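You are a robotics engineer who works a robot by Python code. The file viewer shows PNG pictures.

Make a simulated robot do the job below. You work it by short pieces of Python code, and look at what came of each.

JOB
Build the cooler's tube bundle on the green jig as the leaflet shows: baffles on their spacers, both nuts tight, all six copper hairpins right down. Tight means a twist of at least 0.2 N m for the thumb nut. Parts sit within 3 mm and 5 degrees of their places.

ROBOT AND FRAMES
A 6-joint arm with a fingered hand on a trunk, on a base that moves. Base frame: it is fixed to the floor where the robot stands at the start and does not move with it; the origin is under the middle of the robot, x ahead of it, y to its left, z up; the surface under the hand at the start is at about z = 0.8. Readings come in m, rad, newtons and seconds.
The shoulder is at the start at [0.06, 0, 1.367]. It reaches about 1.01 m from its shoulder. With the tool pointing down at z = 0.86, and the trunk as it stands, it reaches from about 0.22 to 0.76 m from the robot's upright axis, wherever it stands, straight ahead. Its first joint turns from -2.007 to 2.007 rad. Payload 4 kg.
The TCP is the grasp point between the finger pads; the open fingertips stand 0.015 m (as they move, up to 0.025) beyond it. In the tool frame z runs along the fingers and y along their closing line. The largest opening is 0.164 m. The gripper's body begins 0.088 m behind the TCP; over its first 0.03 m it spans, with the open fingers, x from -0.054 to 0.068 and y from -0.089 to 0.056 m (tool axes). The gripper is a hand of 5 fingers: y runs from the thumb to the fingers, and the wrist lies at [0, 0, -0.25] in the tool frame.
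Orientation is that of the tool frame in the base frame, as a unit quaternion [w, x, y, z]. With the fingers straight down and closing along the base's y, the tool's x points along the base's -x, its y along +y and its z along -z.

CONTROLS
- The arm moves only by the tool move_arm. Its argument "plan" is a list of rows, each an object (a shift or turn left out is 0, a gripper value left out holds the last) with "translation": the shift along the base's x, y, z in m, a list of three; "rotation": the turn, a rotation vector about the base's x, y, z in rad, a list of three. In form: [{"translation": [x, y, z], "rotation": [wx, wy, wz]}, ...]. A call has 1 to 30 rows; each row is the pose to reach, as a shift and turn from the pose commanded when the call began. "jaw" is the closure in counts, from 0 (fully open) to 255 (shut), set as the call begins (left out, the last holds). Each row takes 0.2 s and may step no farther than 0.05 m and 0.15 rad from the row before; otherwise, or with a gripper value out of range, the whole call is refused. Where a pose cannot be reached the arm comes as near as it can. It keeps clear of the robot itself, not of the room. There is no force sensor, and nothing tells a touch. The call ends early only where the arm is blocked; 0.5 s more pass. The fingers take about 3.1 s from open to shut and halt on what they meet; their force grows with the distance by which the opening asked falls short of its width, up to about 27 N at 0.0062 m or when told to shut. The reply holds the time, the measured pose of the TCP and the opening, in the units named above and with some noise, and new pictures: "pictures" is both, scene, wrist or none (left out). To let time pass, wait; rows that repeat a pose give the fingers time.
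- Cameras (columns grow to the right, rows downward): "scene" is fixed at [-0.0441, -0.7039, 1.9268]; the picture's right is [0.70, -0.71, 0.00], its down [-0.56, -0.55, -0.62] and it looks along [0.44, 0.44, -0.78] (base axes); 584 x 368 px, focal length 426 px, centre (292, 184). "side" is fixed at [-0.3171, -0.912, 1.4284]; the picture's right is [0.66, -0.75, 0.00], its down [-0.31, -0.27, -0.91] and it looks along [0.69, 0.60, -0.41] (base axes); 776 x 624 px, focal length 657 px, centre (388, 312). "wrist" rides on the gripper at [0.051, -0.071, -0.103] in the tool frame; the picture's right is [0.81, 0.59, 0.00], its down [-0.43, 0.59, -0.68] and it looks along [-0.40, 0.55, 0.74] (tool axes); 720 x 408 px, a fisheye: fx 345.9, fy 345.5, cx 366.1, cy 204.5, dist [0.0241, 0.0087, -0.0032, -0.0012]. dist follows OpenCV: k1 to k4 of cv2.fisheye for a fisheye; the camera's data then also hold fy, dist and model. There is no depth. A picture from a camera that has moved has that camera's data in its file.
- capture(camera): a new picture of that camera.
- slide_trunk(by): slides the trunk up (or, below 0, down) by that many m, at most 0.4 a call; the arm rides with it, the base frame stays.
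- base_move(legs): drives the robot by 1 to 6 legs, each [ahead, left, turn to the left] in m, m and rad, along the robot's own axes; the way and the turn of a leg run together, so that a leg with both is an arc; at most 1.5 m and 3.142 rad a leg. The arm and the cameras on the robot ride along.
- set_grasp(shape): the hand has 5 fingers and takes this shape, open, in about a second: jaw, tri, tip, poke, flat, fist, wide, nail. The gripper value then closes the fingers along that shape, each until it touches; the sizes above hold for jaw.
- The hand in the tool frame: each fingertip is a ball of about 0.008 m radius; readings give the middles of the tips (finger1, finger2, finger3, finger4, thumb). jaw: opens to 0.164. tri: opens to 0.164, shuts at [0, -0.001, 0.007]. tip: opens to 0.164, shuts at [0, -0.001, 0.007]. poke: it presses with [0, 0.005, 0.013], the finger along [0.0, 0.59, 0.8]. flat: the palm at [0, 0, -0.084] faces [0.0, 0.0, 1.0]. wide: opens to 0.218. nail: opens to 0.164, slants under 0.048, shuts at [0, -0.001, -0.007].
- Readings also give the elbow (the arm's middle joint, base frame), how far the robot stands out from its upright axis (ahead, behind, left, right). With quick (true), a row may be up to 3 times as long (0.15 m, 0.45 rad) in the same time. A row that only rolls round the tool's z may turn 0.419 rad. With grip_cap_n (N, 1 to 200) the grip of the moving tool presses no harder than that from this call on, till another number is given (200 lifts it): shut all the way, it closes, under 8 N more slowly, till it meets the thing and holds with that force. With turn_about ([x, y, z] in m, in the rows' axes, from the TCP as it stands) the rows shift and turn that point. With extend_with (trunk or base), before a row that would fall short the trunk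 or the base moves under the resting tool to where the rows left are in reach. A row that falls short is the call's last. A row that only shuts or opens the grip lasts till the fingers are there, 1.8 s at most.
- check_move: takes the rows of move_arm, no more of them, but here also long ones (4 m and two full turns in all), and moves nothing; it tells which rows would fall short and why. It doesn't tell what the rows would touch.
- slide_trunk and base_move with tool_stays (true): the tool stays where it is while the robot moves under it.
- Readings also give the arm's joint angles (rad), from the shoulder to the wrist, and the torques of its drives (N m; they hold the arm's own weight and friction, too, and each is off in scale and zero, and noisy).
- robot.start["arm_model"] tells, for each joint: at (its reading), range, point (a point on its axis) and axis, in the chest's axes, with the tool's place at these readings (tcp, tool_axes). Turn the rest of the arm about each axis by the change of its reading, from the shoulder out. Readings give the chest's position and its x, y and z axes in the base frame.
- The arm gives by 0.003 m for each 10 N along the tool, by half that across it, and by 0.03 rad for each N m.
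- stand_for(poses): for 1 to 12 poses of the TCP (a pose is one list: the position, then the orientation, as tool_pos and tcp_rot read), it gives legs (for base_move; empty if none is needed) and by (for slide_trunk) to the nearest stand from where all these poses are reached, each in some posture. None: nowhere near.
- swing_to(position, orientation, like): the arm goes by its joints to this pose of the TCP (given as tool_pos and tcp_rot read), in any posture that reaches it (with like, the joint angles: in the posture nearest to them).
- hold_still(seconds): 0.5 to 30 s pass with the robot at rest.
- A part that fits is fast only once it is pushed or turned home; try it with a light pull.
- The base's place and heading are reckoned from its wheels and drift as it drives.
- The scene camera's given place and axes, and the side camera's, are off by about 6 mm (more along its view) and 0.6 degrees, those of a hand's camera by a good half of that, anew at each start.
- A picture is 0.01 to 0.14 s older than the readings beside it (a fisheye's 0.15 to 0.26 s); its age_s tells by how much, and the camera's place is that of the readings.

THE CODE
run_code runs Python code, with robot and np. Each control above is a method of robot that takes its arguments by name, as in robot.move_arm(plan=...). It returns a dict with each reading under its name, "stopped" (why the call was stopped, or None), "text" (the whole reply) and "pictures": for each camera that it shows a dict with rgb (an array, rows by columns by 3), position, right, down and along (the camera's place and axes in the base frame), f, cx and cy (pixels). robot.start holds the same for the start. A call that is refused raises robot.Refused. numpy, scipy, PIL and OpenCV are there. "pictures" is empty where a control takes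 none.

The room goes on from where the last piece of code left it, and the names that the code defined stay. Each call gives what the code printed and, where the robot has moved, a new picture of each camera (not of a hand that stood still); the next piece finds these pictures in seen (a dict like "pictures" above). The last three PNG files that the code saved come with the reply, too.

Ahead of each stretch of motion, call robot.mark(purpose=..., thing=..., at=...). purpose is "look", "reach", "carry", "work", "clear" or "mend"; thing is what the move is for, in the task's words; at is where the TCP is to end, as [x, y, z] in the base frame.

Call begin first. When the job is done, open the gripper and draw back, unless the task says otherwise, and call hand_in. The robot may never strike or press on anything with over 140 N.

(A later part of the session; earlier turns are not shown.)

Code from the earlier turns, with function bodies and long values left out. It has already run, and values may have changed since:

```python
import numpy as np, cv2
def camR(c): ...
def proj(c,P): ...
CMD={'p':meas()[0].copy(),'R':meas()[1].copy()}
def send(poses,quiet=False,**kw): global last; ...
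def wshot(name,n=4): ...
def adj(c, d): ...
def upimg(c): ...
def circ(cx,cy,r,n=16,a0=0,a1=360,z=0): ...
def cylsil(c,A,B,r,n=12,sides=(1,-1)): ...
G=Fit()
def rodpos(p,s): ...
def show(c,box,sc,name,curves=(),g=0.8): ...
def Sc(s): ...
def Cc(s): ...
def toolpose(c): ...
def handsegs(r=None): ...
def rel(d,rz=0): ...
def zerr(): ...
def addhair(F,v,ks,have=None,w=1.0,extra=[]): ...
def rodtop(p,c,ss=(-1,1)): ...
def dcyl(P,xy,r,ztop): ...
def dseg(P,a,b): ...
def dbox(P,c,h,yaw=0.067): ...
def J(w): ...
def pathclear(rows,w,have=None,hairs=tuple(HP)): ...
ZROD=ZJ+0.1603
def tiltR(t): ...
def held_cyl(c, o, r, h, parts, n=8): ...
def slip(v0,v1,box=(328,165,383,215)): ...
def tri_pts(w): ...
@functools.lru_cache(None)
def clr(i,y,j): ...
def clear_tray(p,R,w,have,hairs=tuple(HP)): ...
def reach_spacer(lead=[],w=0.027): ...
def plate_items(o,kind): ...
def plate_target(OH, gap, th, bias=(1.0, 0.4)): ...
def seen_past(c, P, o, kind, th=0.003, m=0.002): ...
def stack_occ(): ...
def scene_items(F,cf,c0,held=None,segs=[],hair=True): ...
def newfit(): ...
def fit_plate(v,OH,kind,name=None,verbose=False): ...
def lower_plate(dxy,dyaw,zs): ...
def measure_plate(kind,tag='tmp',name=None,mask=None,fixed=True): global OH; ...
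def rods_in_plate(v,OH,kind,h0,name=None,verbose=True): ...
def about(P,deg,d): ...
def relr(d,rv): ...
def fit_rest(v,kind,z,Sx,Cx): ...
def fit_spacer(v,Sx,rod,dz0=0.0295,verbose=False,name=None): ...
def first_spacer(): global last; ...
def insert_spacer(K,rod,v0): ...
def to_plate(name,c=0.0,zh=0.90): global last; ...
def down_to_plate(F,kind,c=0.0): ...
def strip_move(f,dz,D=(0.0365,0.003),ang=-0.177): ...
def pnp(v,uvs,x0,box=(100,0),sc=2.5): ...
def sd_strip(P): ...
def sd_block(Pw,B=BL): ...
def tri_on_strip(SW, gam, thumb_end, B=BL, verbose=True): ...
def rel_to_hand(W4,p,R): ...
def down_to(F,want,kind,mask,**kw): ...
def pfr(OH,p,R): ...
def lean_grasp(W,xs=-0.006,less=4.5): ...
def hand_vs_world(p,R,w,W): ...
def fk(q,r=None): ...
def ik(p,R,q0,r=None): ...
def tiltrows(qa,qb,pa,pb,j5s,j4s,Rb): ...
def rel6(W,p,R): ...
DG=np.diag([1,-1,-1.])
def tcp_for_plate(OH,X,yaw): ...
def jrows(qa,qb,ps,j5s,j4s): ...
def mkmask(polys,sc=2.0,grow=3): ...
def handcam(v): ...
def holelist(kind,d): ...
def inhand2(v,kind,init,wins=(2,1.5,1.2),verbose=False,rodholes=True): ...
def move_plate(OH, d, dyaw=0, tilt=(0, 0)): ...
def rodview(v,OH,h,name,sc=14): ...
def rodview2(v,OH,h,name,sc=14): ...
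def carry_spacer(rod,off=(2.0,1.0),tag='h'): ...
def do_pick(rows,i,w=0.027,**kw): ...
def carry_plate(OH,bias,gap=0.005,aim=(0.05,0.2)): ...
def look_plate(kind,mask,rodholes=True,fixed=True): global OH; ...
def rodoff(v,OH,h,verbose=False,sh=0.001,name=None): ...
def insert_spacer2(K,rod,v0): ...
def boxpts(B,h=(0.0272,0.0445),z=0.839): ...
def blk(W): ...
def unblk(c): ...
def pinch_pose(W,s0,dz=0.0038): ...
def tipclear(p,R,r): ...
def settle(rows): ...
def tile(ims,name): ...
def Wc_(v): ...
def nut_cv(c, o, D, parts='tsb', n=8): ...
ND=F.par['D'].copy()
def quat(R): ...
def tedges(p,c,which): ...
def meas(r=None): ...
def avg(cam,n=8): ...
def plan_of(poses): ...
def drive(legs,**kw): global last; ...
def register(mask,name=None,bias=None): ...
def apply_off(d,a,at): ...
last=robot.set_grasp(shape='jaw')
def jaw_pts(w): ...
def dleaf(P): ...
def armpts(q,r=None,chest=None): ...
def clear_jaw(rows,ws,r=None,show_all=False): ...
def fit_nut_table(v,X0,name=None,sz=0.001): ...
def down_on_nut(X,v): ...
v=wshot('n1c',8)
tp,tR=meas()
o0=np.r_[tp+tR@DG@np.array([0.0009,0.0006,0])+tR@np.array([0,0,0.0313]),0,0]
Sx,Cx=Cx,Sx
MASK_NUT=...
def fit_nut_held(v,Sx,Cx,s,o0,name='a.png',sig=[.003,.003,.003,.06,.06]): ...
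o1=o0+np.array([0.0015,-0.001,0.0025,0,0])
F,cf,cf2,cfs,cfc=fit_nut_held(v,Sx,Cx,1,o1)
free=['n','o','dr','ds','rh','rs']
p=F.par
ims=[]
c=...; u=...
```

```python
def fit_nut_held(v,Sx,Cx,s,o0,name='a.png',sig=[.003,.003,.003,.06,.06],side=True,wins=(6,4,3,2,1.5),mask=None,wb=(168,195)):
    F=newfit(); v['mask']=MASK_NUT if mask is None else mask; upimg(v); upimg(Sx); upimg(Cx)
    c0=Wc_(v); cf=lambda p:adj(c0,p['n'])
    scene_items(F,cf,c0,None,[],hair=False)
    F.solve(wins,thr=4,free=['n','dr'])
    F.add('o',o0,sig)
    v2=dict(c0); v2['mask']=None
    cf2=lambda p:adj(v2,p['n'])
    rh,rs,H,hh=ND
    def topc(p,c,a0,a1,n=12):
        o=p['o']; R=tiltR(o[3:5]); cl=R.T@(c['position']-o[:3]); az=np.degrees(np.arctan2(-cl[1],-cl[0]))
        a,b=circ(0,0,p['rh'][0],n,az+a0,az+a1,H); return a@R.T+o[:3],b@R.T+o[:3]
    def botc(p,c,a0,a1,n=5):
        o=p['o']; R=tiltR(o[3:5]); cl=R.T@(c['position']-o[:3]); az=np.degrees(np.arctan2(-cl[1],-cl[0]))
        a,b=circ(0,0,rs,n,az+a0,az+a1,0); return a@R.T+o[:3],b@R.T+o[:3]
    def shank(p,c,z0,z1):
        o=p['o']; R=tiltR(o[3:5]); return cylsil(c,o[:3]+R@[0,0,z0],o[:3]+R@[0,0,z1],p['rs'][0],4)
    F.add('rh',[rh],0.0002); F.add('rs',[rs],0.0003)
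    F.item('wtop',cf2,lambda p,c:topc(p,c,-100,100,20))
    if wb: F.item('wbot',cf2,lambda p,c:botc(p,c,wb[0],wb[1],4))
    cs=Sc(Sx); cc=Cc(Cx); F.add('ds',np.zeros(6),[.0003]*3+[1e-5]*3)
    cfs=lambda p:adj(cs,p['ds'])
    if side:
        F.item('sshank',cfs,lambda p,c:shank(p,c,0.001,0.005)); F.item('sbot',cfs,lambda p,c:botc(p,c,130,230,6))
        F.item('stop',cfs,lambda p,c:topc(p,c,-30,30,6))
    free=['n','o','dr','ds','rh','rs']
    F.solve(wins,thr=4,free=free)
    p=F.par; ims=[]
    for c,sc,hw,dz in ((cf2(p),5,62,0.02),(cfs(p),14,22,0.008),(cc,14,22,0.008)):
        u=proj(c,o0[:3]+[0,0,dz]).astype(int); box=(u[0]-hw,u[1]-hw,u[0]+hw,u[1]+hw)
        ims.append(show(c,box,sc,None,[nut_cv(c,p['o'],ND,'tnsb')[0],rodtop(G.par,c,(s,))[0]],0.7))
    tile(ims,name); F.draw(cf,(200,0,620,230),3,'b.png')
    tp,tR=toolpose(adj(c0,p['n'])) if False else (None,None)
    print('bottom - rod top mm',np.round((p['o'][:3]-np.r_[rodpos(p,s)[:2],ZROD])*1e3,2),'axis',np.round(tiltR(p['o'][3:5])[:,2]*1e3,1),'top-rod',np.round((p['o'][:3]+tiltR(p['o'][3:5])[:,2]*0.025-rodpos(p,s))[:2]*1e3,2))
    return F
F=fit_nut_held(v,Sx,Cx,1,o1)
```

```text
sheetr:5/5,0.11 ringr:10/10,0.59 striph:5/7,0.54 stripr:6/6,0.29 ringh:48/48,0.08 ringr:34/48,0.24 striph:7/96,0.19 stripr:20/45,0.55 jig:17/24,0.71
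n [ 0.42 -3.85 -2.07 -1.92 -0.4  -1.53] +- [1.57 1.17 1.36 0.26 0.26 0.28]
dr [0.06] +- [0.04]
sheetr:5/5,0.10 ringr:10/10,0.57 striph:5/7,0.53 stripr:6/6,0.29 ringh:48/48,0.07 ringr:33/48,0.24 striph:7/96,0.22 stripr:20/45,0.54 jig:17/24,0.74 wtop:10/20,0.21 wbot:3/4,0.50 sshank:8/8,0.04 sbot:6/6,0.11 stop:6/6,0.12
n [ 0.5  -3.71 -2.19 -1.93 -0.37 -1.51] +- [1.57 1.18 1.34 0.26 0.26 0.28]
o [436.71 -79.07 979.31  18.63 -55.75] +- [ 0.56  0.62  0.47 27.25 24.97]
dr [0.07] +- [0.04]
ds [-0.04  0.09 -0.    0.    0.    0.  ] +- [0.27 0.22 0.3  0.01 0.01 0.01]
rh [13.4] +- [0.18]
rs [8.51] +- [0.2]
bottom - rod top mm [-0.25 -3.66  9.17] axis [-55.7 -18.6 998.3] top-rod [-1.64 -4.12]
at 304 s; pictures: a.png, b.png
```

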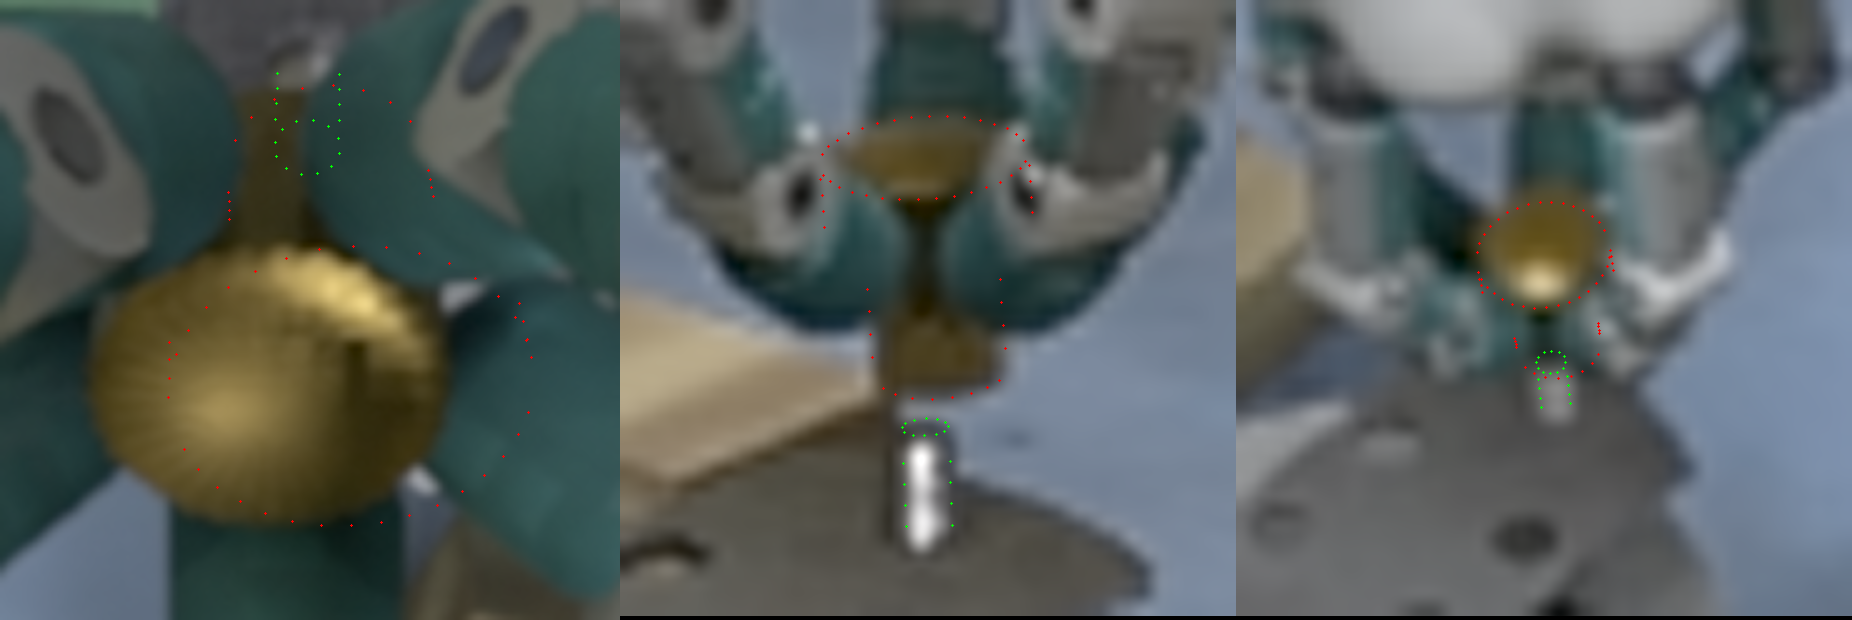

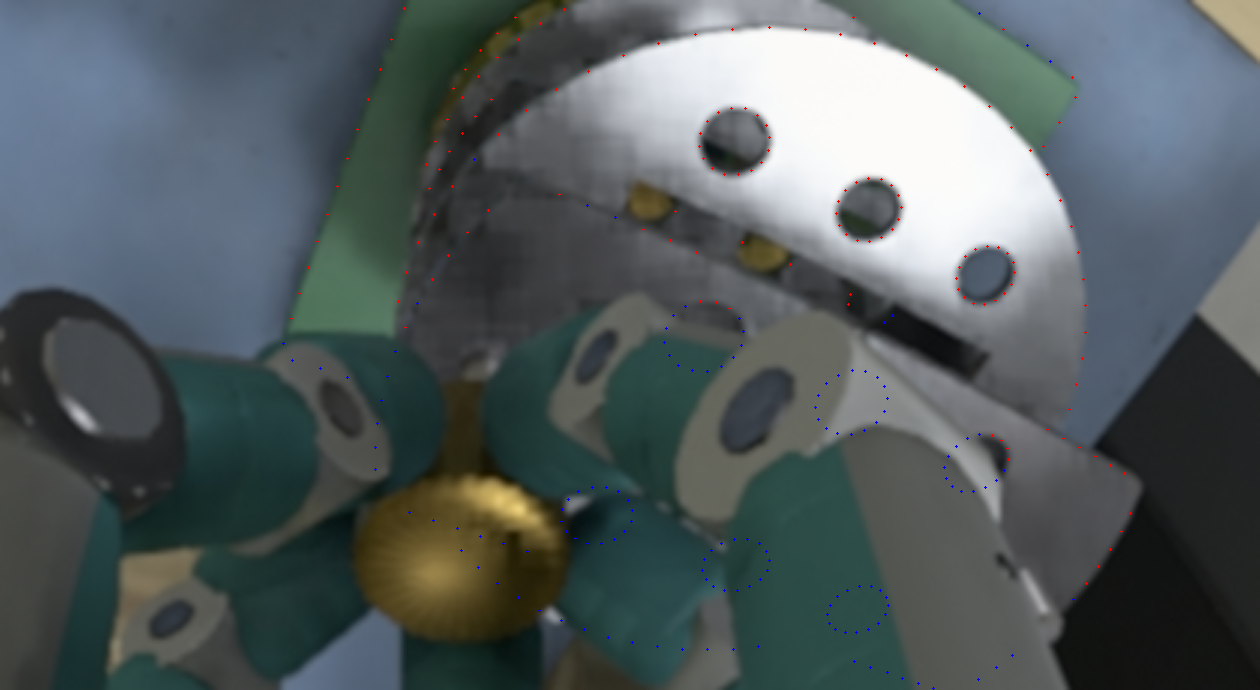

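```python
def carry_pt(c0,c1,X):
    return np.array(c1['position'])+camR(c1).T@(camR(c0)@(X-np.array(c0['position'])))
c0=Wc_(v); c1=adj(c0,F.par['n'])
o2=np.r_[carry_pt(c0,c1,np.array([0.438,-0.0766,0.9783])),0.019,-0.0136]; print(o2)
F=fit_nut_held(v,Sx,Cx,1,o2)
```

```text
[ 0.4409 -0.0767  0.9791  0.019  -0.0136]
sheetr:5/5,0.11 ringr:10/10,0.59 striph:5/7,0.54 stripr:6/6,0.29 ringh:48/48,0.08 ringr:34/48,0.24 striph:7/96,0.19 stripr:20/45,0.55 jig:17/24,0.71
n [ 0.42 -3.85 -2.07 -1.92 -0.4  -1.53] +- [1.57 1.17 1.36 0.26 0.26 0.28]
dr [0.06] +- [0.04]
sheetr:5/5,0.08 ringr:10/10,0.55 striph:5/7,0.51 stripr:6/6,0.28 ringh:48/48,0.08 ringr:33/48,0.24 striph:7/96,0.22 stripr:19/45,0.49 jig:16/24,0.81 wtop:20/20,0.23 wbot:4/4,0.17 sshank:8/8,0.12 sbot:6/6,0.22 stop:6/6,0.26
n [ 0.88 -3.32 -2.38 -1.96 -0.32 -1.4 ] +- [1.65 1.24 1.34 0.27 0.27 0.28]
o [440.3  -75.64 977.23 -15.5  -25.08] +- [ 0.4   0.37  0.46 18.25 17.34]
dr [0.07] +- [0.04]
ds [-0.02  0.26  0.01  0.    0.    0.  ] +- [0.27 0.23 0.3  0.01 0.01 0.01]
rh [13.42] +- [0.11]
rs [8.55] +- [0.21]
bottom - rod top mm [ 3.34 -0.22  7.09] axis [-25.1  15.5 999.6] top-rod [2.71 0.17]
at 304 s; pictures: a.png, b.png
```

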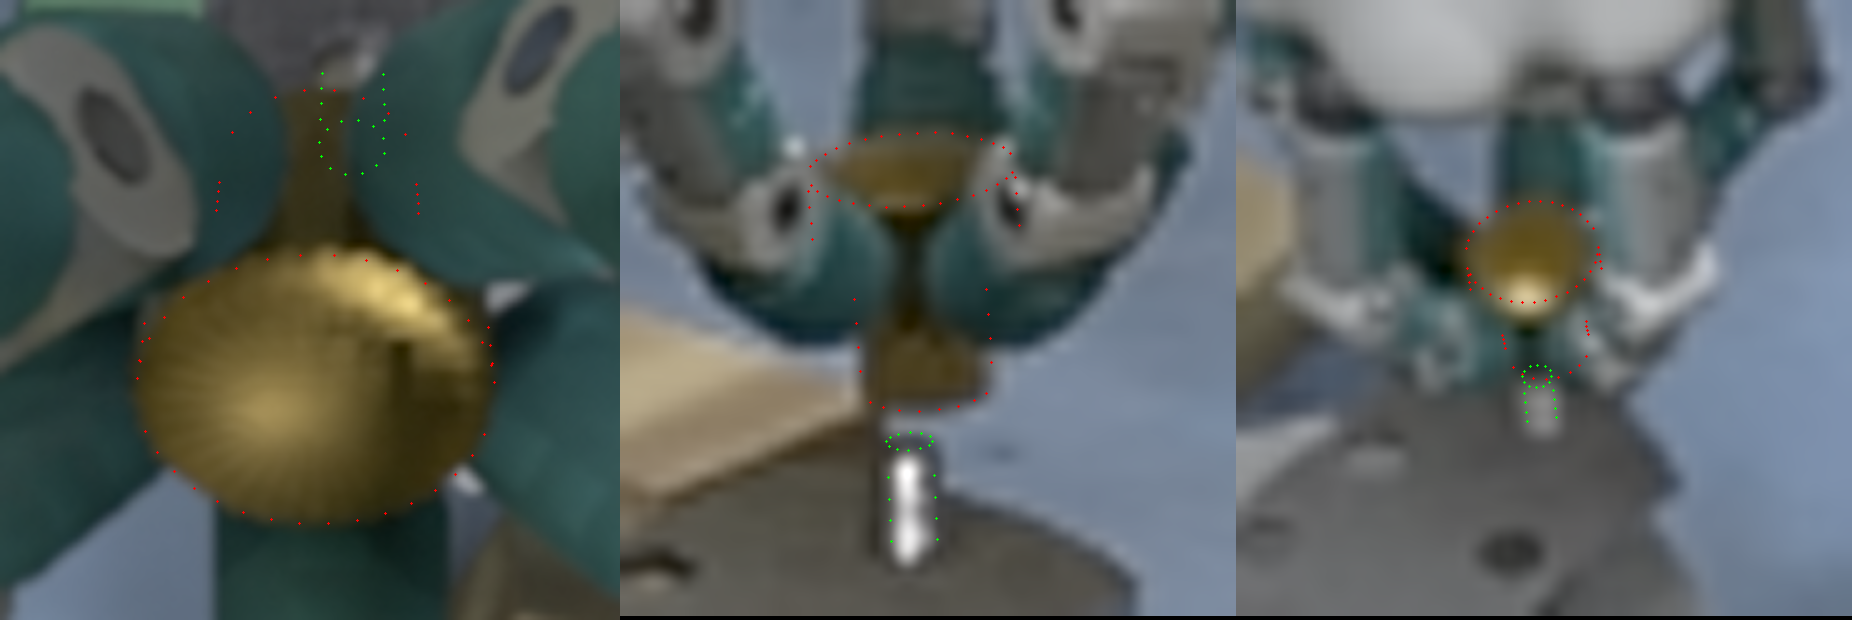

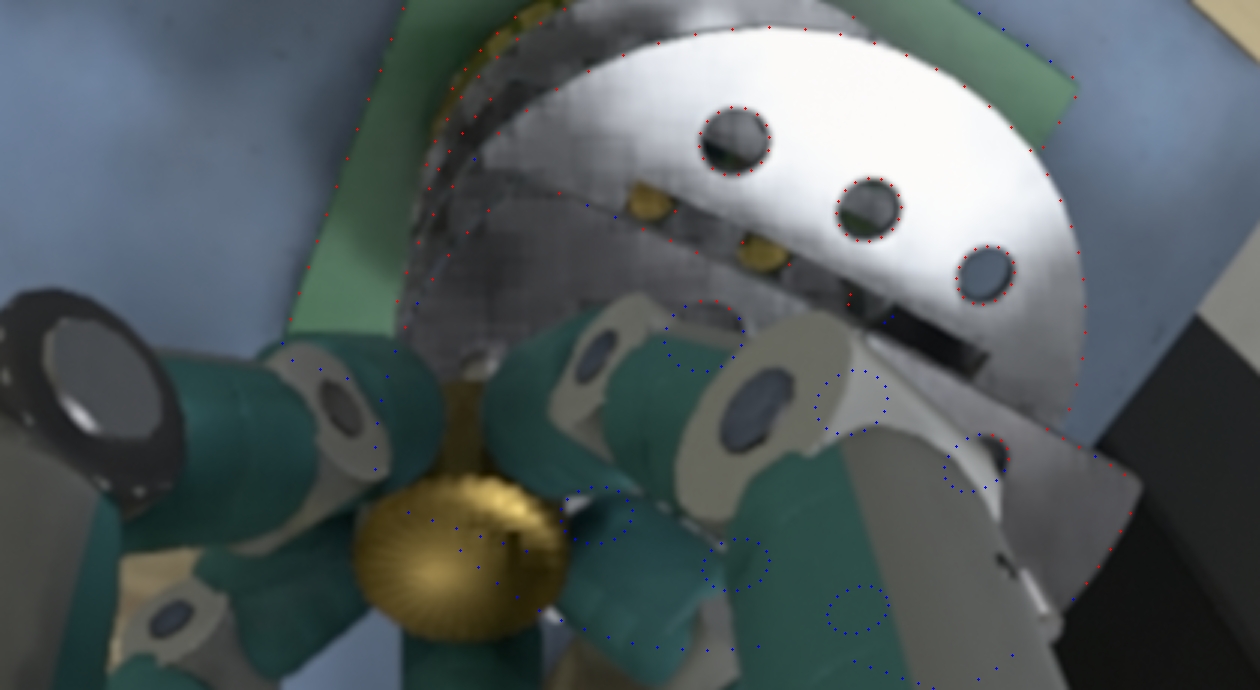

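```python
RBp=rodpos(G.par,1)
robot.mark(purpose='carry',thing='thumb nut',at=[float(CMD['p'][0]-0.003),float(CMD['p'][1]),0.999])
send(settle([rel([-2.2,0.15,-2.5]),rel([-3.1,0.2,-5.5])]))
v=wshot('n1d',6); Sx=avg('side',12); Cx=avg('scene',8)
o2=F.par['o']+np.array([-0.0031,0.0002,-0.0052,0,0])
F=fit_nut_held(v,Sx,Cx,1,o2)
```

```text
t 305.3 pos [ 0.4318 -0.0765  1.0017] yaw 62.11 err mm [-0.9 -1.5 -0.8] rot mrad [-6.9  7.5  1.8] w 0.0235 tq [0.61, -11.77, -0.14, -3.62, -0.05, 0.0, -0.07] 
sheetr:5/6,0.13 ringr:8/10,0.89 striph:7/10,0.39 stripr:5/6,0.24 ringh:48/48,0.11 ringr:33/47,0.21 striph:0/96,-1.00 stripr:18/45,0.54 jig:18/24,0.22
n [ 0.71 -5.07 -1.64 -1.1   0.98 -1.43] +- [1.45 0.99 1.4  0.24 0.25 0.25]
dr [0.08] +- [0.05]
sheetr:5/6,0.13 ringr:8/10,0.89 striph:7/10,0.39 stripr:5/6,0.26 ringh:48/48,0.11 ringr:33/47,0.22 striph:0/96,-1.00 stripr:18/45,0.53 jig:18/24,0.21 wtop:20/20,0.18 wbot:4/4,0.07 sshank:8/8,0.26 sbot:5/6,1.29 stop:6/6,0.06
n [ 0.87 -5.01 -1.6  -1.1   1.   -1.39] +- [1.44 1.   1.37 0.24 0.24 0.25]
o [436.38 -76.24 972.2  -16.76 -30.59] +- [ 0.37  0.37  0.49 15.84 16.96]
dr [0.09] +- [0.05]
ds [ 0.01  0.1   0.    0.   -0.    0.  ] +- [0.27 0.23 0.3  0.01 0.01 0.01]
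rh [13.45] +- [0.1]
rs [8.62] +- [0.23]
bottom - rod top mm [-0.58 -0.83  2.06] axis [-30.6  16.8 999.4] top-rod [-1.35 -0.41]
at 305 s; pictures: scene, wrist, side, a.png, b.png
```

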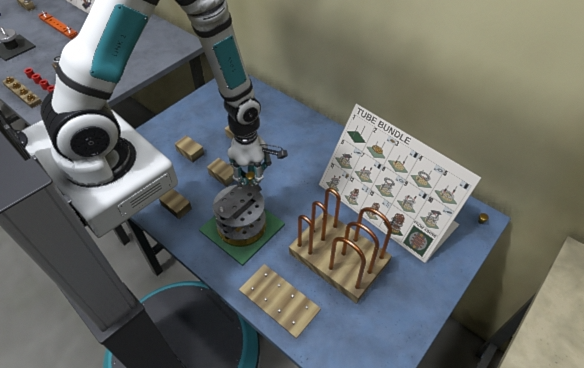

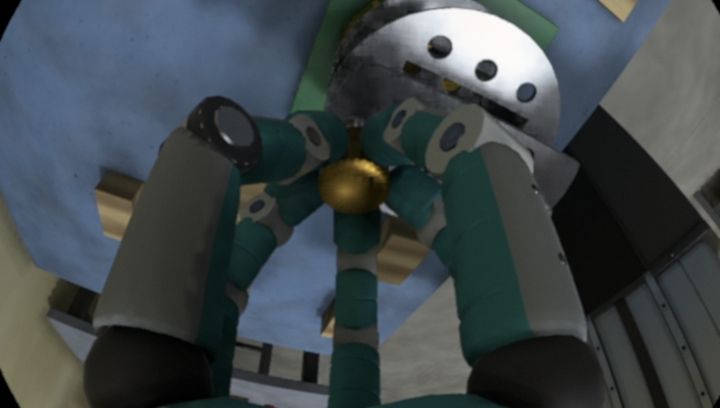

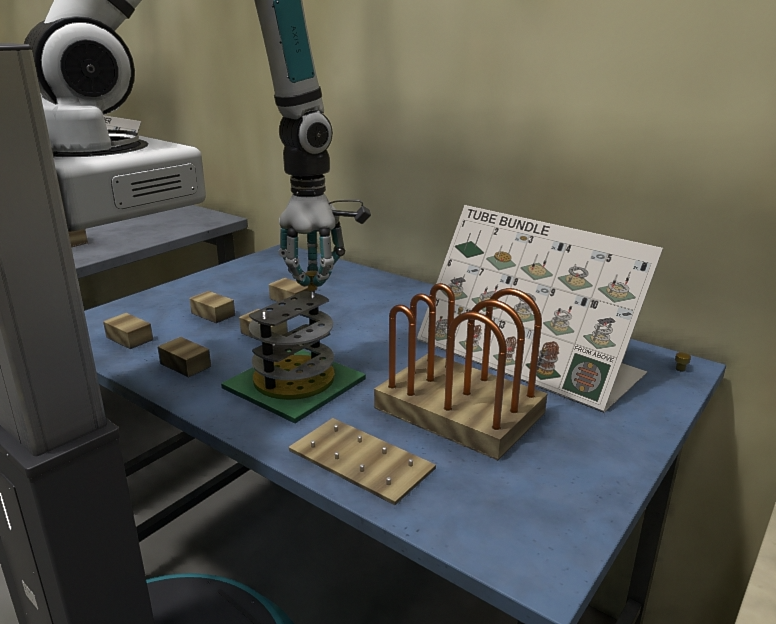

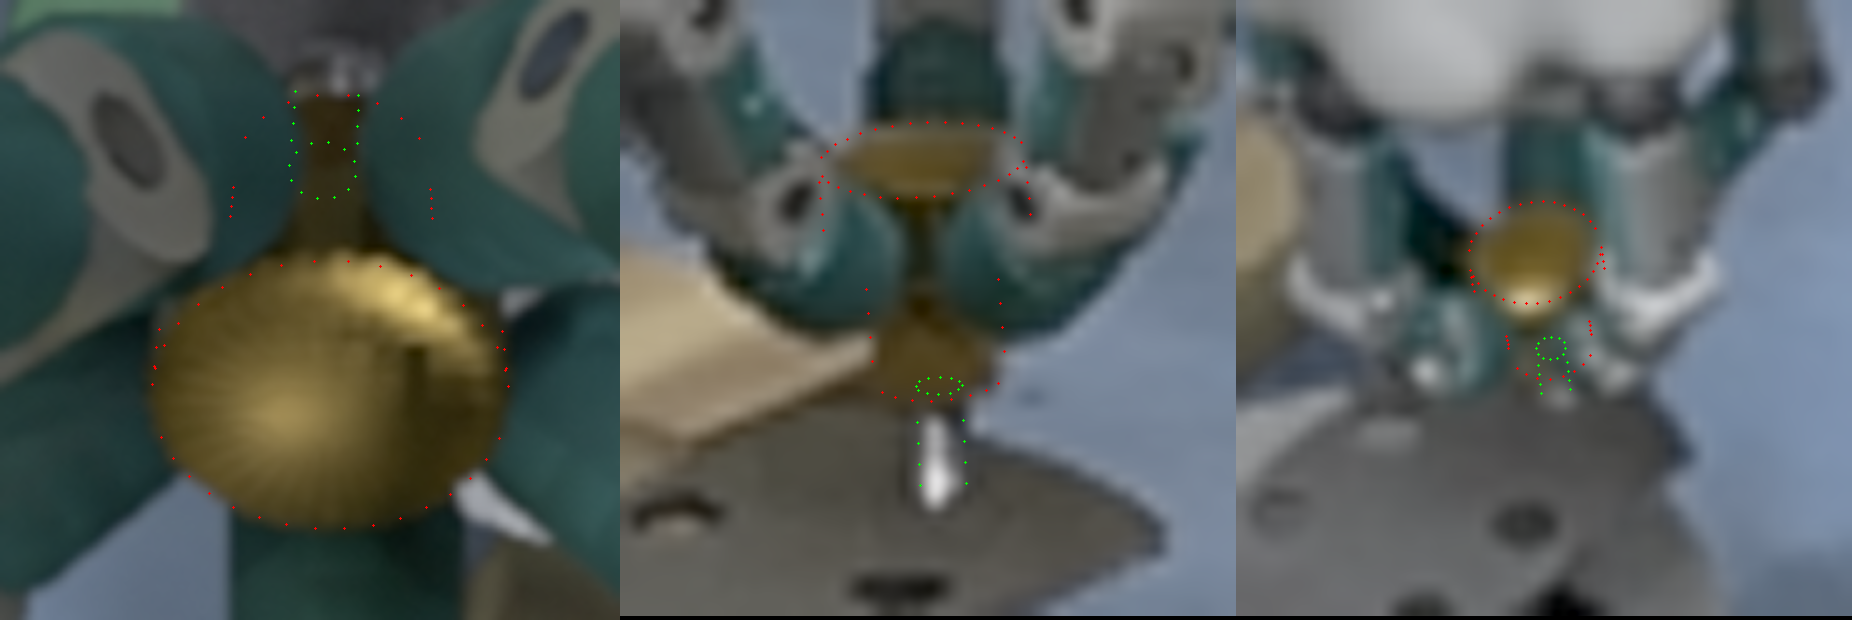

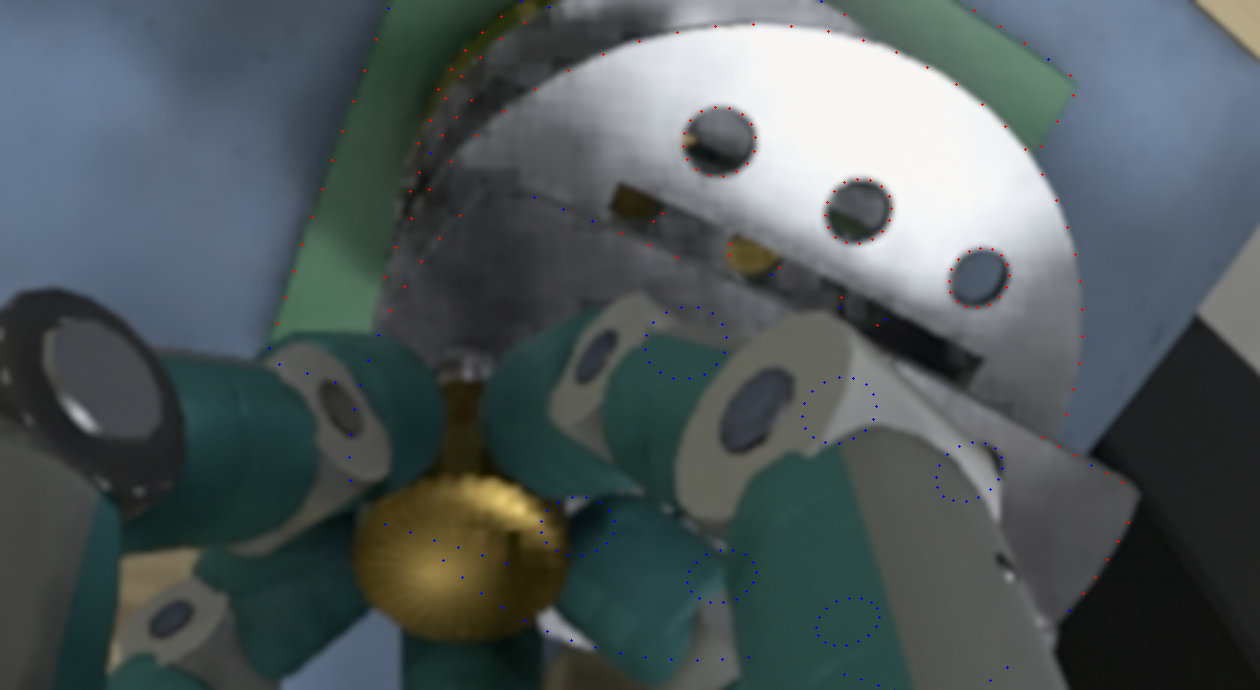

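```python
c1=adj(Wc_(v),F.par['n'])
def true_tool(v,F):
    c1=adj(Wc_(v),F.par['n']); c0=Wc_(v)
    return carry_pt(c0,c1,v['tp']), camR(c1).T@camR(c0)@v['tR']
tp,tR=true_tool(v,F); print('true tcp',tp,'cmd',CMD['p'],'axis',tR[:,2])
o=F.par['o']; print('nut bottom in tool',tR.T@(o[:3]-tp)*1e3,'top',tR.T@(o[:3]+tiltR(o[3:5])[:,2]*0.0303-tp)*1e3)
r=send(settle([rel([0.4,0.5,-2]),rel([0.4,0.5,-4.2])]))
print(zerr(), last['fingertips'])
v=wshot('n1e',6); Sx=avg('side',12); Cx=avg('scene',8)
o2=F.par['o']+np.array([0.0004,0.0005,-0.003,0,0])
F=fit_nut_held(v,Sx,Cx,1,o2)
tp,tR=true_tool(v,F); print('true tcp',tp,'cmd',CMD['p'],'axis',tR[:,2])
o=F.par['o']; print('nut bottom in tool',tR.T@(o[:3]-tp)*1e3,'top',tR.T@(o[:3]+tiltR(o[3:5])[:,2]*0.0303-tp)*1e3)
```

```text
true tcp [ 0.4335 -0.076   1.0033] cmd [ 0.4327 -0.075   1.0025] axis [-0.0029 -0.0055 -1.    ]
nut bottom in tool [-1.3073 -2.6561 31.1231] top [-1.1314 -1.6011  0.8419]
t 306.5 pos [ 0.4342 -0.0765  0.9967] yaw 62.11 err mm [ 1.1 -2.  -1.6] rot mrad [-6.9  7.5  1.8] w 0.0235 tq [-0.01, -11.97, -0.63, -3.77, 0.05, -0.06, -0.05] 
-1.5999999999999348 [[0.0166, -0.0044, 0.0074], [0.0107, 0.0152, 0.0061], [-0.0111, 0.0156, 0.0071], [-0.0181, -0.0064, 0.0074], [0.0002, -0.0183, 0.006]]
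sheetr:5/5,0.47 ringr:9/10,0.26 striph:6/10,0.33 stripr:5/6,0.65 ringh:48/48,0.18 ringr:33/47,0.25 striph:2/96,0.08 stripr:17/45,0.16 jig:15/23,0.90
n [ 0.41 -1.74 -1.93 -1.74  0.43 -2.02] +- [1.52 1.26 1.37 0.26 0.27 0.24]
dr [0.08] +- [0.05]
sheetr:5/5,0.51 ringr:9/10,0.28 striph:6/10,0.35 stripr:5/6,0.70 ringh:48/48,0.19 ringr:33/47,0.25 striph:2/96,0.08 stripr:17/45,0.14 jig:14/23,0.88 wtop:20/20,0.22 wbot:4/4,0.16 sshank:8/8,0.07 sbot:4/6,0.36 stop:6/6,0.11
n [ 0.23 -1.68 -1.81 -1.74  0.37 -1.98] +- [1.51 1.27 1.35 0.27 0.26 0.24]
o [437.27 -75.04 967.11  -6.4  -22.9 ] +- [ 0.37  0.37  0.48 14.49 16.69]
dr [0.08] +- [0.05]
ds [ 0.08 -0.04  0.01 -0.   -0.   -0.  ] +- [0.27 0.22 0.3  0.01 0.01 0.01]
rh [13.4] +- [0.09]
rs [8.46] +- [0.2]
bottom - rod top mm [ 0.31  0.38 -3.02] axis [-22.9   6.4 999.7] top-rod [-0.27  0.54]
true tcp [ 0.4365 -0.0766  0.9984] cmd [ 0.4331 -0.0745  0.9983] axis [-0.0052 -0.006  -1.    ]
nut bottom in tool [-1.9926 -0.0475 31.2507] top [-1.6054  0.7119  0.9627]
at 306 s; pictures: scene, wrist, side, a.png, b.png
```

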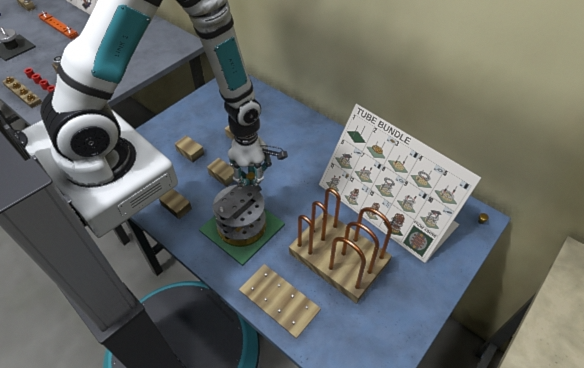

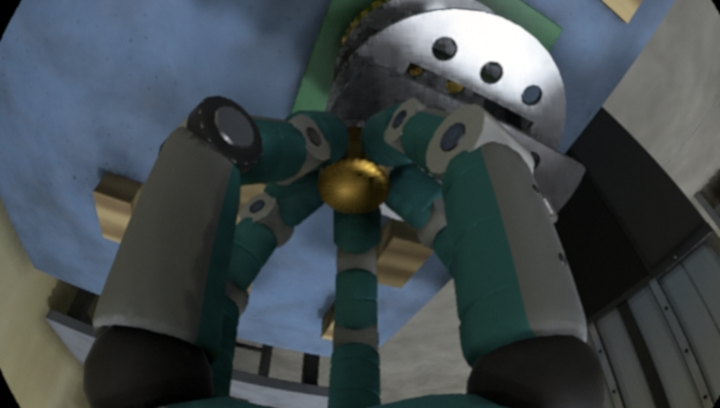

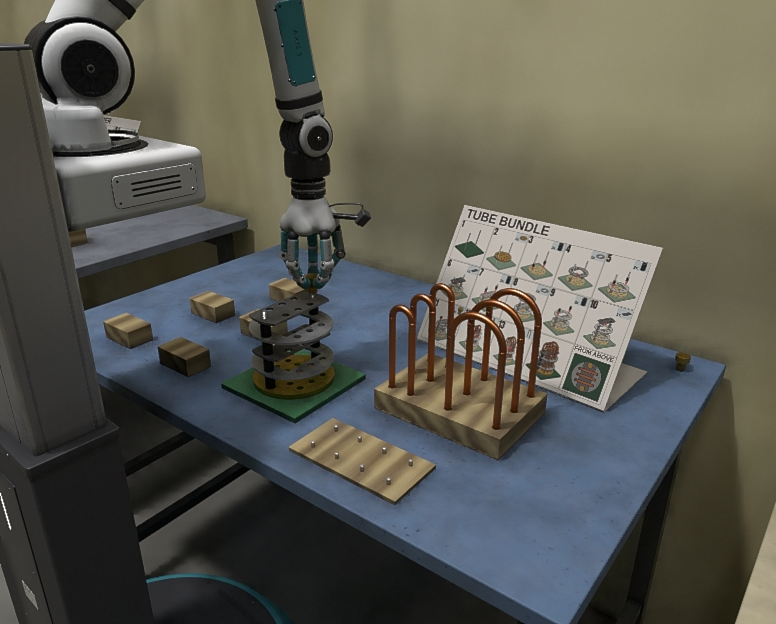

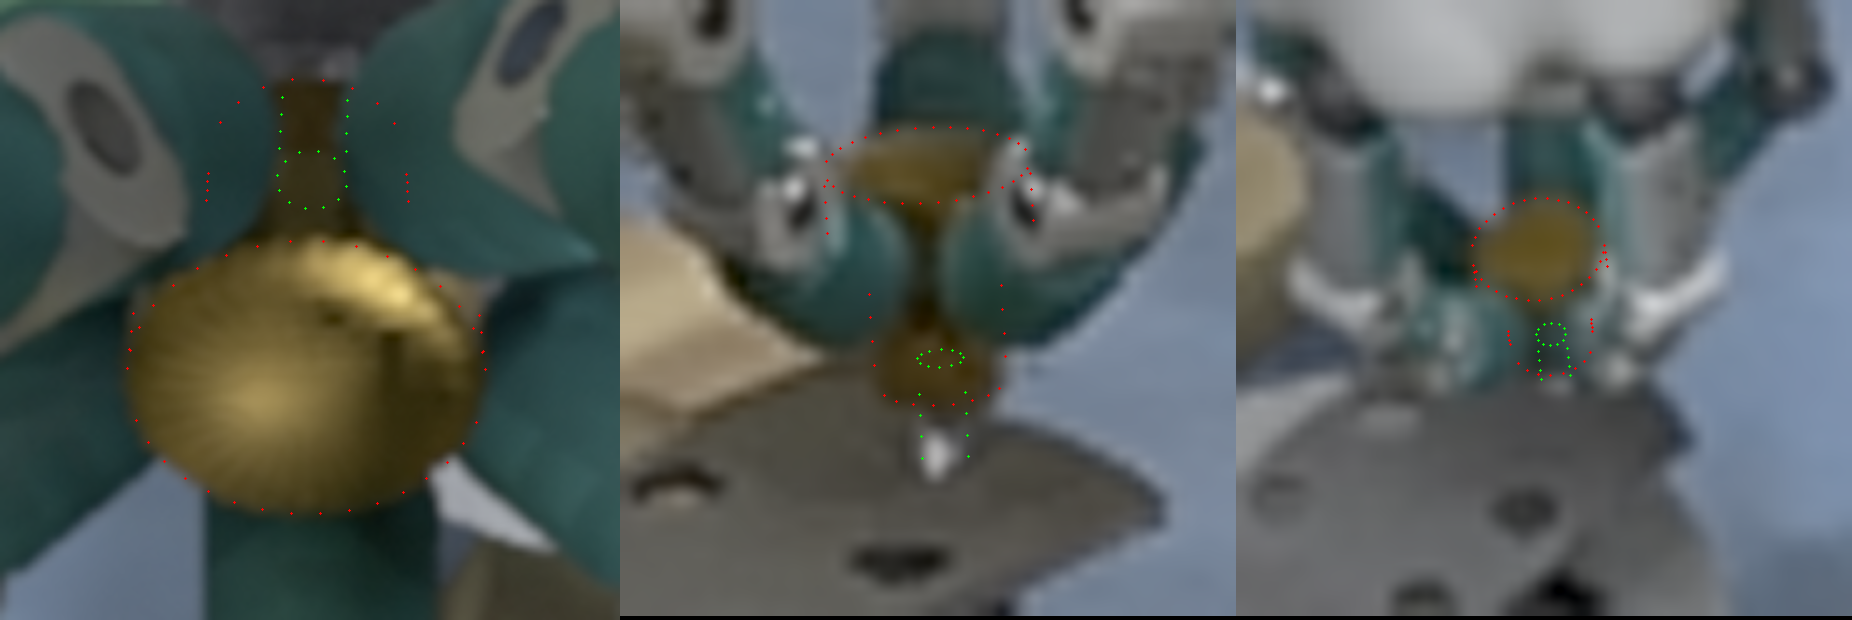

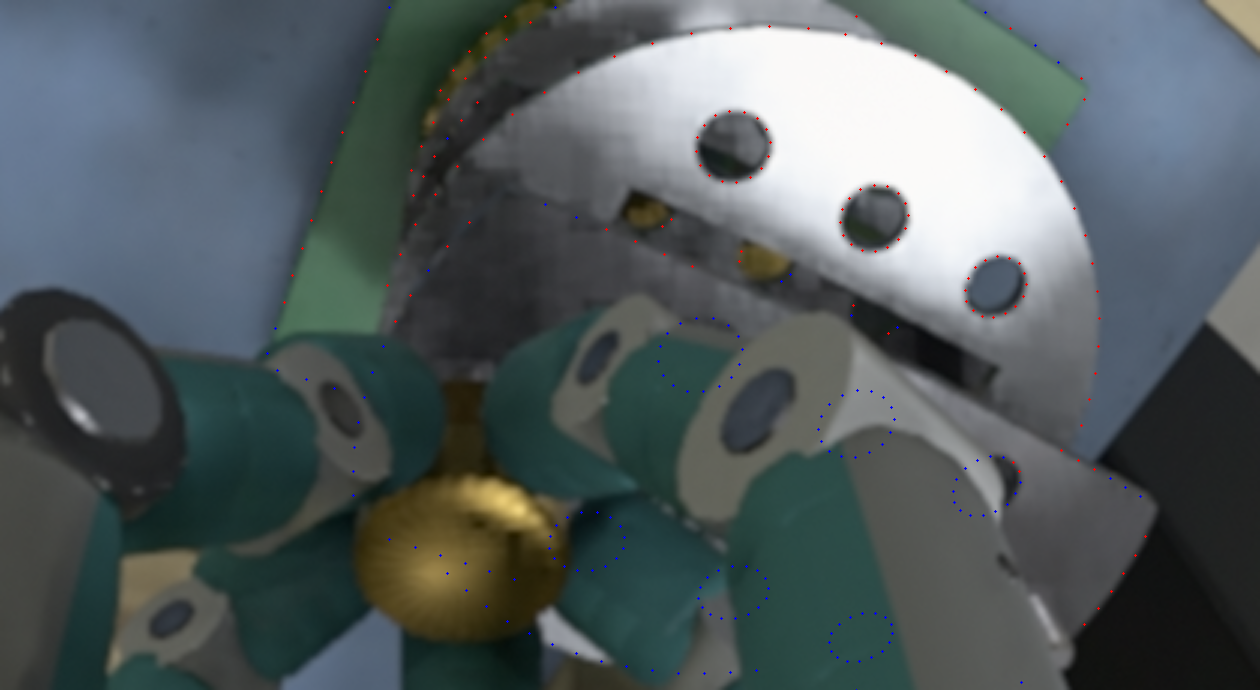

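```python
def hand_z(v,verbose=False):
    F=newfit(); v['mask']=MASK_NUT; upimg(v)
    c0=Wc_(v); cf=lambda p:adj(c0,p['n'])
    scene_items(F,cf,c0,None,[],hair=False)
    F.solve((6,4,3,2,1.5),thr=4,free=['n','dr'],verbose=verbose)
    tp,tR=true_tool(v,F); return tp,tR,F
print(last.keys())
r=send(settle([rel([0,0,-1.8]),rel([0,0,-3.5])]))
print(zerr(), last['fingertips'])
v=wshot('n1f',6); Sx=avg('side',12); Cx=avg('scene',8)
o2=F.par['o']+np.array([0.0,0.0,-0.003,0,0])
F=fit_nut_held(v,Sx,Cx,1,o2)
tp,tR=true_tool(v,F); print('true tcp',tp,'cmd',CMD['p'],'axis',tR[:,2])
o=F.par['o']; print('nut bottom in tool',tR.T@(o[:3]-tp)*1e3,'top',tR.T@(o[:3]+tiltR(o[3:5])[:,2]*0.0303-tp)*1e3)
```

```text
dict_keys(['stopped', 'text', 'time_s', 'tool_pos', 'tcp_rot', 'gripper_width', 'shape', 'fingertips', 'joint angles', 'joint torques', 'elbow', "joints allow a turn about the tool's z of", 'trunk travel left (down, up)', 'robot x, y, heading', 'stands out', 'chest position', 'chest axes', 'pictures'])
t 307.3 pos [ 0.4344 -0.0756  0.9938] yaw 62.11 err mm [ 1.3 -1.1 -1. ] rot mrad [-6.9  7.5  1.8] w 0.0228 tq [0.14, -12.23, -0.31, -3.82, -0.1, 0.1, 0.0] 
-1.0000000000000009 [[0.0166, -0.0044, 0.0074], [0.0107, 0.0152, 0.0061], [-0.0111, 0.0156, 0.0071], [-0.0181, -0.0064, 0.0074], [0.0002, -0.0183, 0.006]]
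sheetr:4/4,0.30 ringr:9/9,0.59 striph:9/10,0.30 stripr:5/5,0.52 ringh:48/48,0.12 ringr:30/47,0.21 striph:2/96,0.19 stripr:17/46,0.58 jig:19/24,0.23
n [ 0.39 -4.76 -1.93 -3.18 -0.82 -1.5 ] +- [1.34 0.99 1.4  0.24 0.22 0.24]
dr [0.08] +- [0.04]
sheetr:4/4,0.30 ringr:9/9,0.55 striph:9/10,0.33 stripr:5/5,0.51 ringh:48/48,0.13 ringr:32/47,0.25 striph:2/96,0.15 stripr:17/46,0.50 jig:18/24,0.29 wtop:19/20,0.20 wbot:4/4,0.14 sshank:8/8,0.17 sbot:6/6,0.48 stop:6/6,0.09
n [ 0.78 -4.9  -2.27 -3.07 -0.79 -1.35] +- [1.41 1.03 1.4  0.25 0.23 0.23]
o [437.31 -75.63 964.42 -25.53 -23.61] +- [ 0.39  0.37  0.47 15.97 17.58]
dr [0.08] +- [0.05]
ds [ 0.    0.18  0.01  0.   -0.    0.  ] +- [0.27 0.23 0.3  0.01 0.01 0.01]
rh [13.44] +- [0.1]
rs [8.71] +- [0.21]
bottom - rod top mm [ 0.35 -0.21 -5.72] axis [-23.6  25.5 999.4] top-rod [-0.24  0.43]
true tcp [ 0.4384 -0.0754  0.9942] cmd [ 0.4331 -0.0745  0.9948] axis [-0.0026 -0.0053 -1.    ]
nut bottom in tool [ 0.5813  0.8724 29.7908] top [ 0.412   1.861  -0.4926]
at 307 s; pictures: scene, wrist, side, a.png, b.png
```

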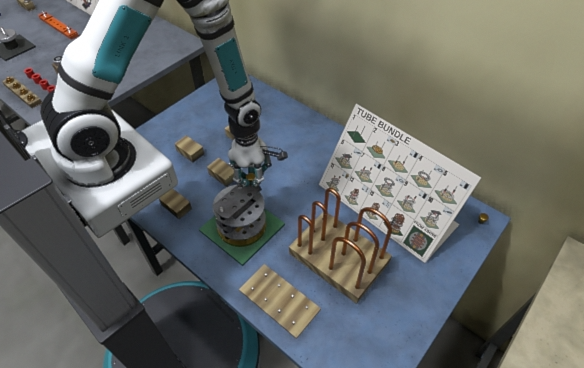

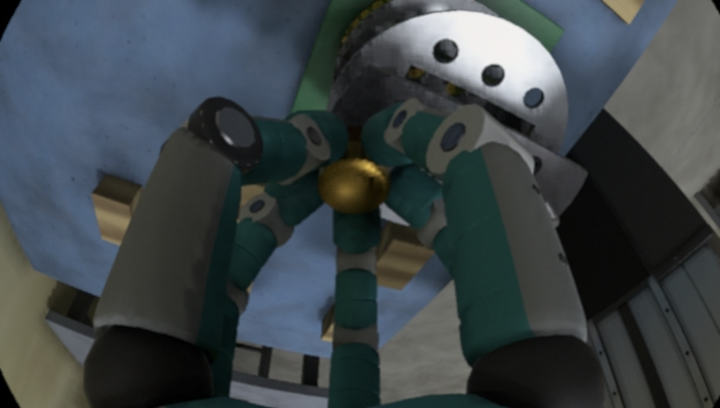

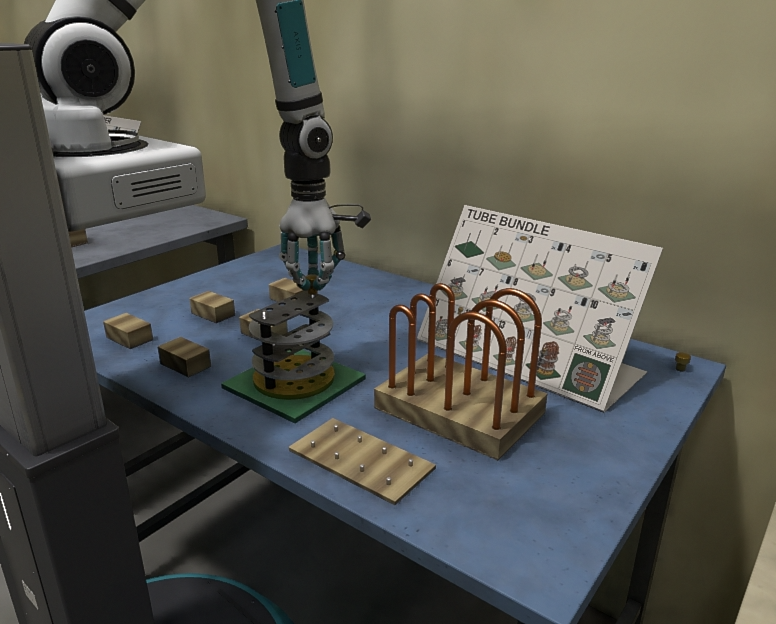

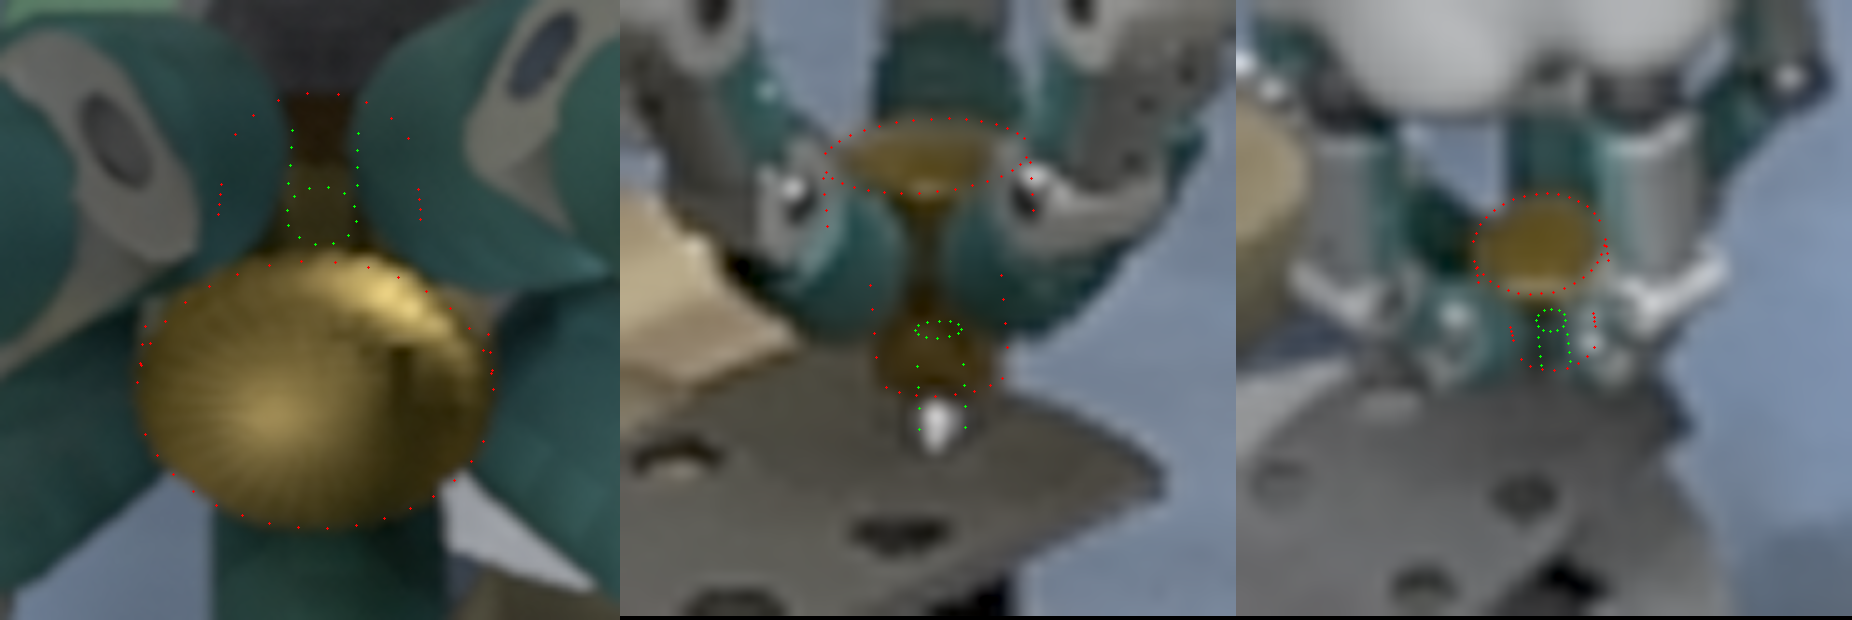

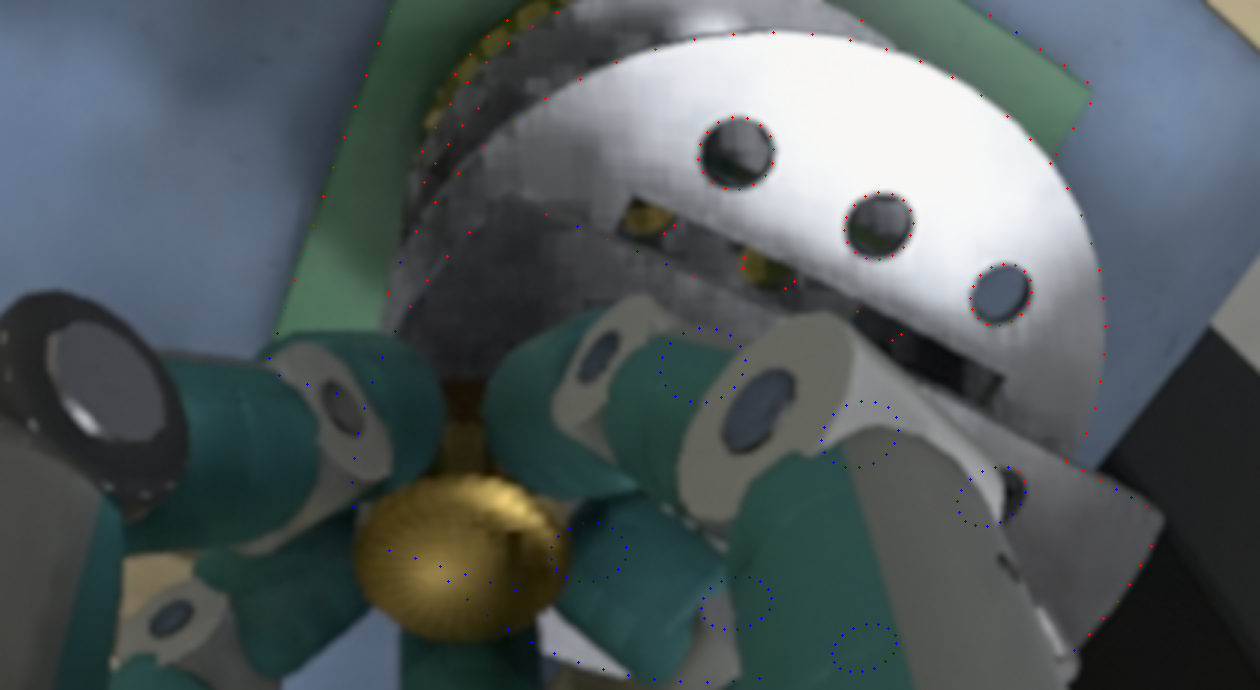

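```python
def true_tool(v,F):
    c0=Wc_(v); c1=adj(c0,F.par['n']); p,R=toolpose(v)
    return carry_pt(c0,c1,p), camR(c1).T@camR(c0)@R
def nutlook(name,dz,s=1,side=True):
    global v,Sx,Cx,F
    v=wshot(name,6); Sx=avg('side',12); Cx=avg('scene',6)
    o2=F.par['o']+np.array([0.0,0.0,dz*1e-3,0,0])
    import io,contextlib
    with contextlib.redirect_stdout(io.StringIO()) as buf: F=fit_nut_held(v,Sx,Cx,s,o2,side=side)
    L=buf.getvalue().splitlines(); print(L[3][-110:]); print(L[-1])
    tp,tR=true_tool(v,F); print('true tcp',tp,'cmd',CMD['p'],'axis',tR[:,2])
    o=F.par['o']; print('gap to strip %.2f'%((o[2]-0.9566)*1e3),'nut bottom in tool',tR.T@(o[:3]-tp)*1e3,'top',tR.T@(o[:3]+tiltR(o[3:5])[:,2]*0.0303-tp)*1e3)
    os.remove('b.png')
tp,tR=true_tool(v,F); o=F.par['o']; print('true tcp',tp,'nut bottom in tool',tR.T@(o[:3]-tp)*1e3)
r=send(settle([rel([0,0,-1.5]),rel([0,0,-3.0])]))
print(zerr(), last['fingertips'])
nutlook('n1g',-2.5)
```

```text
true tcp [ 0.4372 -0.0754  0.9955] nut bottom in tool [ 0.0185 -0.22   31.0932]
t 308.2 pos [ 0.4321 -0.0755  0.9923] yaw 62.10 err mm [-1.  -1.   0.5] rot mrad [-7.5  4.8  1.8] w 0.0227 tq [-0.93, -10.27, -0.56, -2.54, 0.06, 0.16, -0.04] 
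0.49999999999994493 [[0.0166, -0.0044, 0.0074], [0.0107, 0.0152, 0.0061], [-0.0107, 0.0147, 0.0062], [-0.0181, -0.0064, 0.0074], [0.0002, -0.0183, 0.006]]
.49 stripr:17/45,0.31 jig:17/23,0.60 wtop:20/20,0.24 wbot:4/4,0.11 sshank:8/8,0.24 sbot:6/6,0.21 stop:6/6,0.37
bottom - rod top mm [ 0.06 -0.94 -7.45] axis [-14.2  33.5 999.3] top-rod [-0.3 -0.1]
true tcp [ 0.4371 -0.0753  0.9932] cmd [ 0.4331 -0.0745  0.9918] axis [-0.0025 -0.0071 -1.    ]
gap to strip 6.08 nut bottom in tool [ 0.7292 -0.3961 30.4831] top [0.2603 0.426  0.1978]
Traceback (most recent call last):
  File "code169", line 18, in <module>
    nutlook('n1g',-2.5)
    ~~~~~~~^^^^^^^^^^^^
  File "code169", line 14, in nutlook
    os.remove('b.png')
    ^^
NameError: name 'os' is not defined. Did you forget to import 'os'?
at 308 s; pictures: scene, wrist, side, a.png, b.png
```

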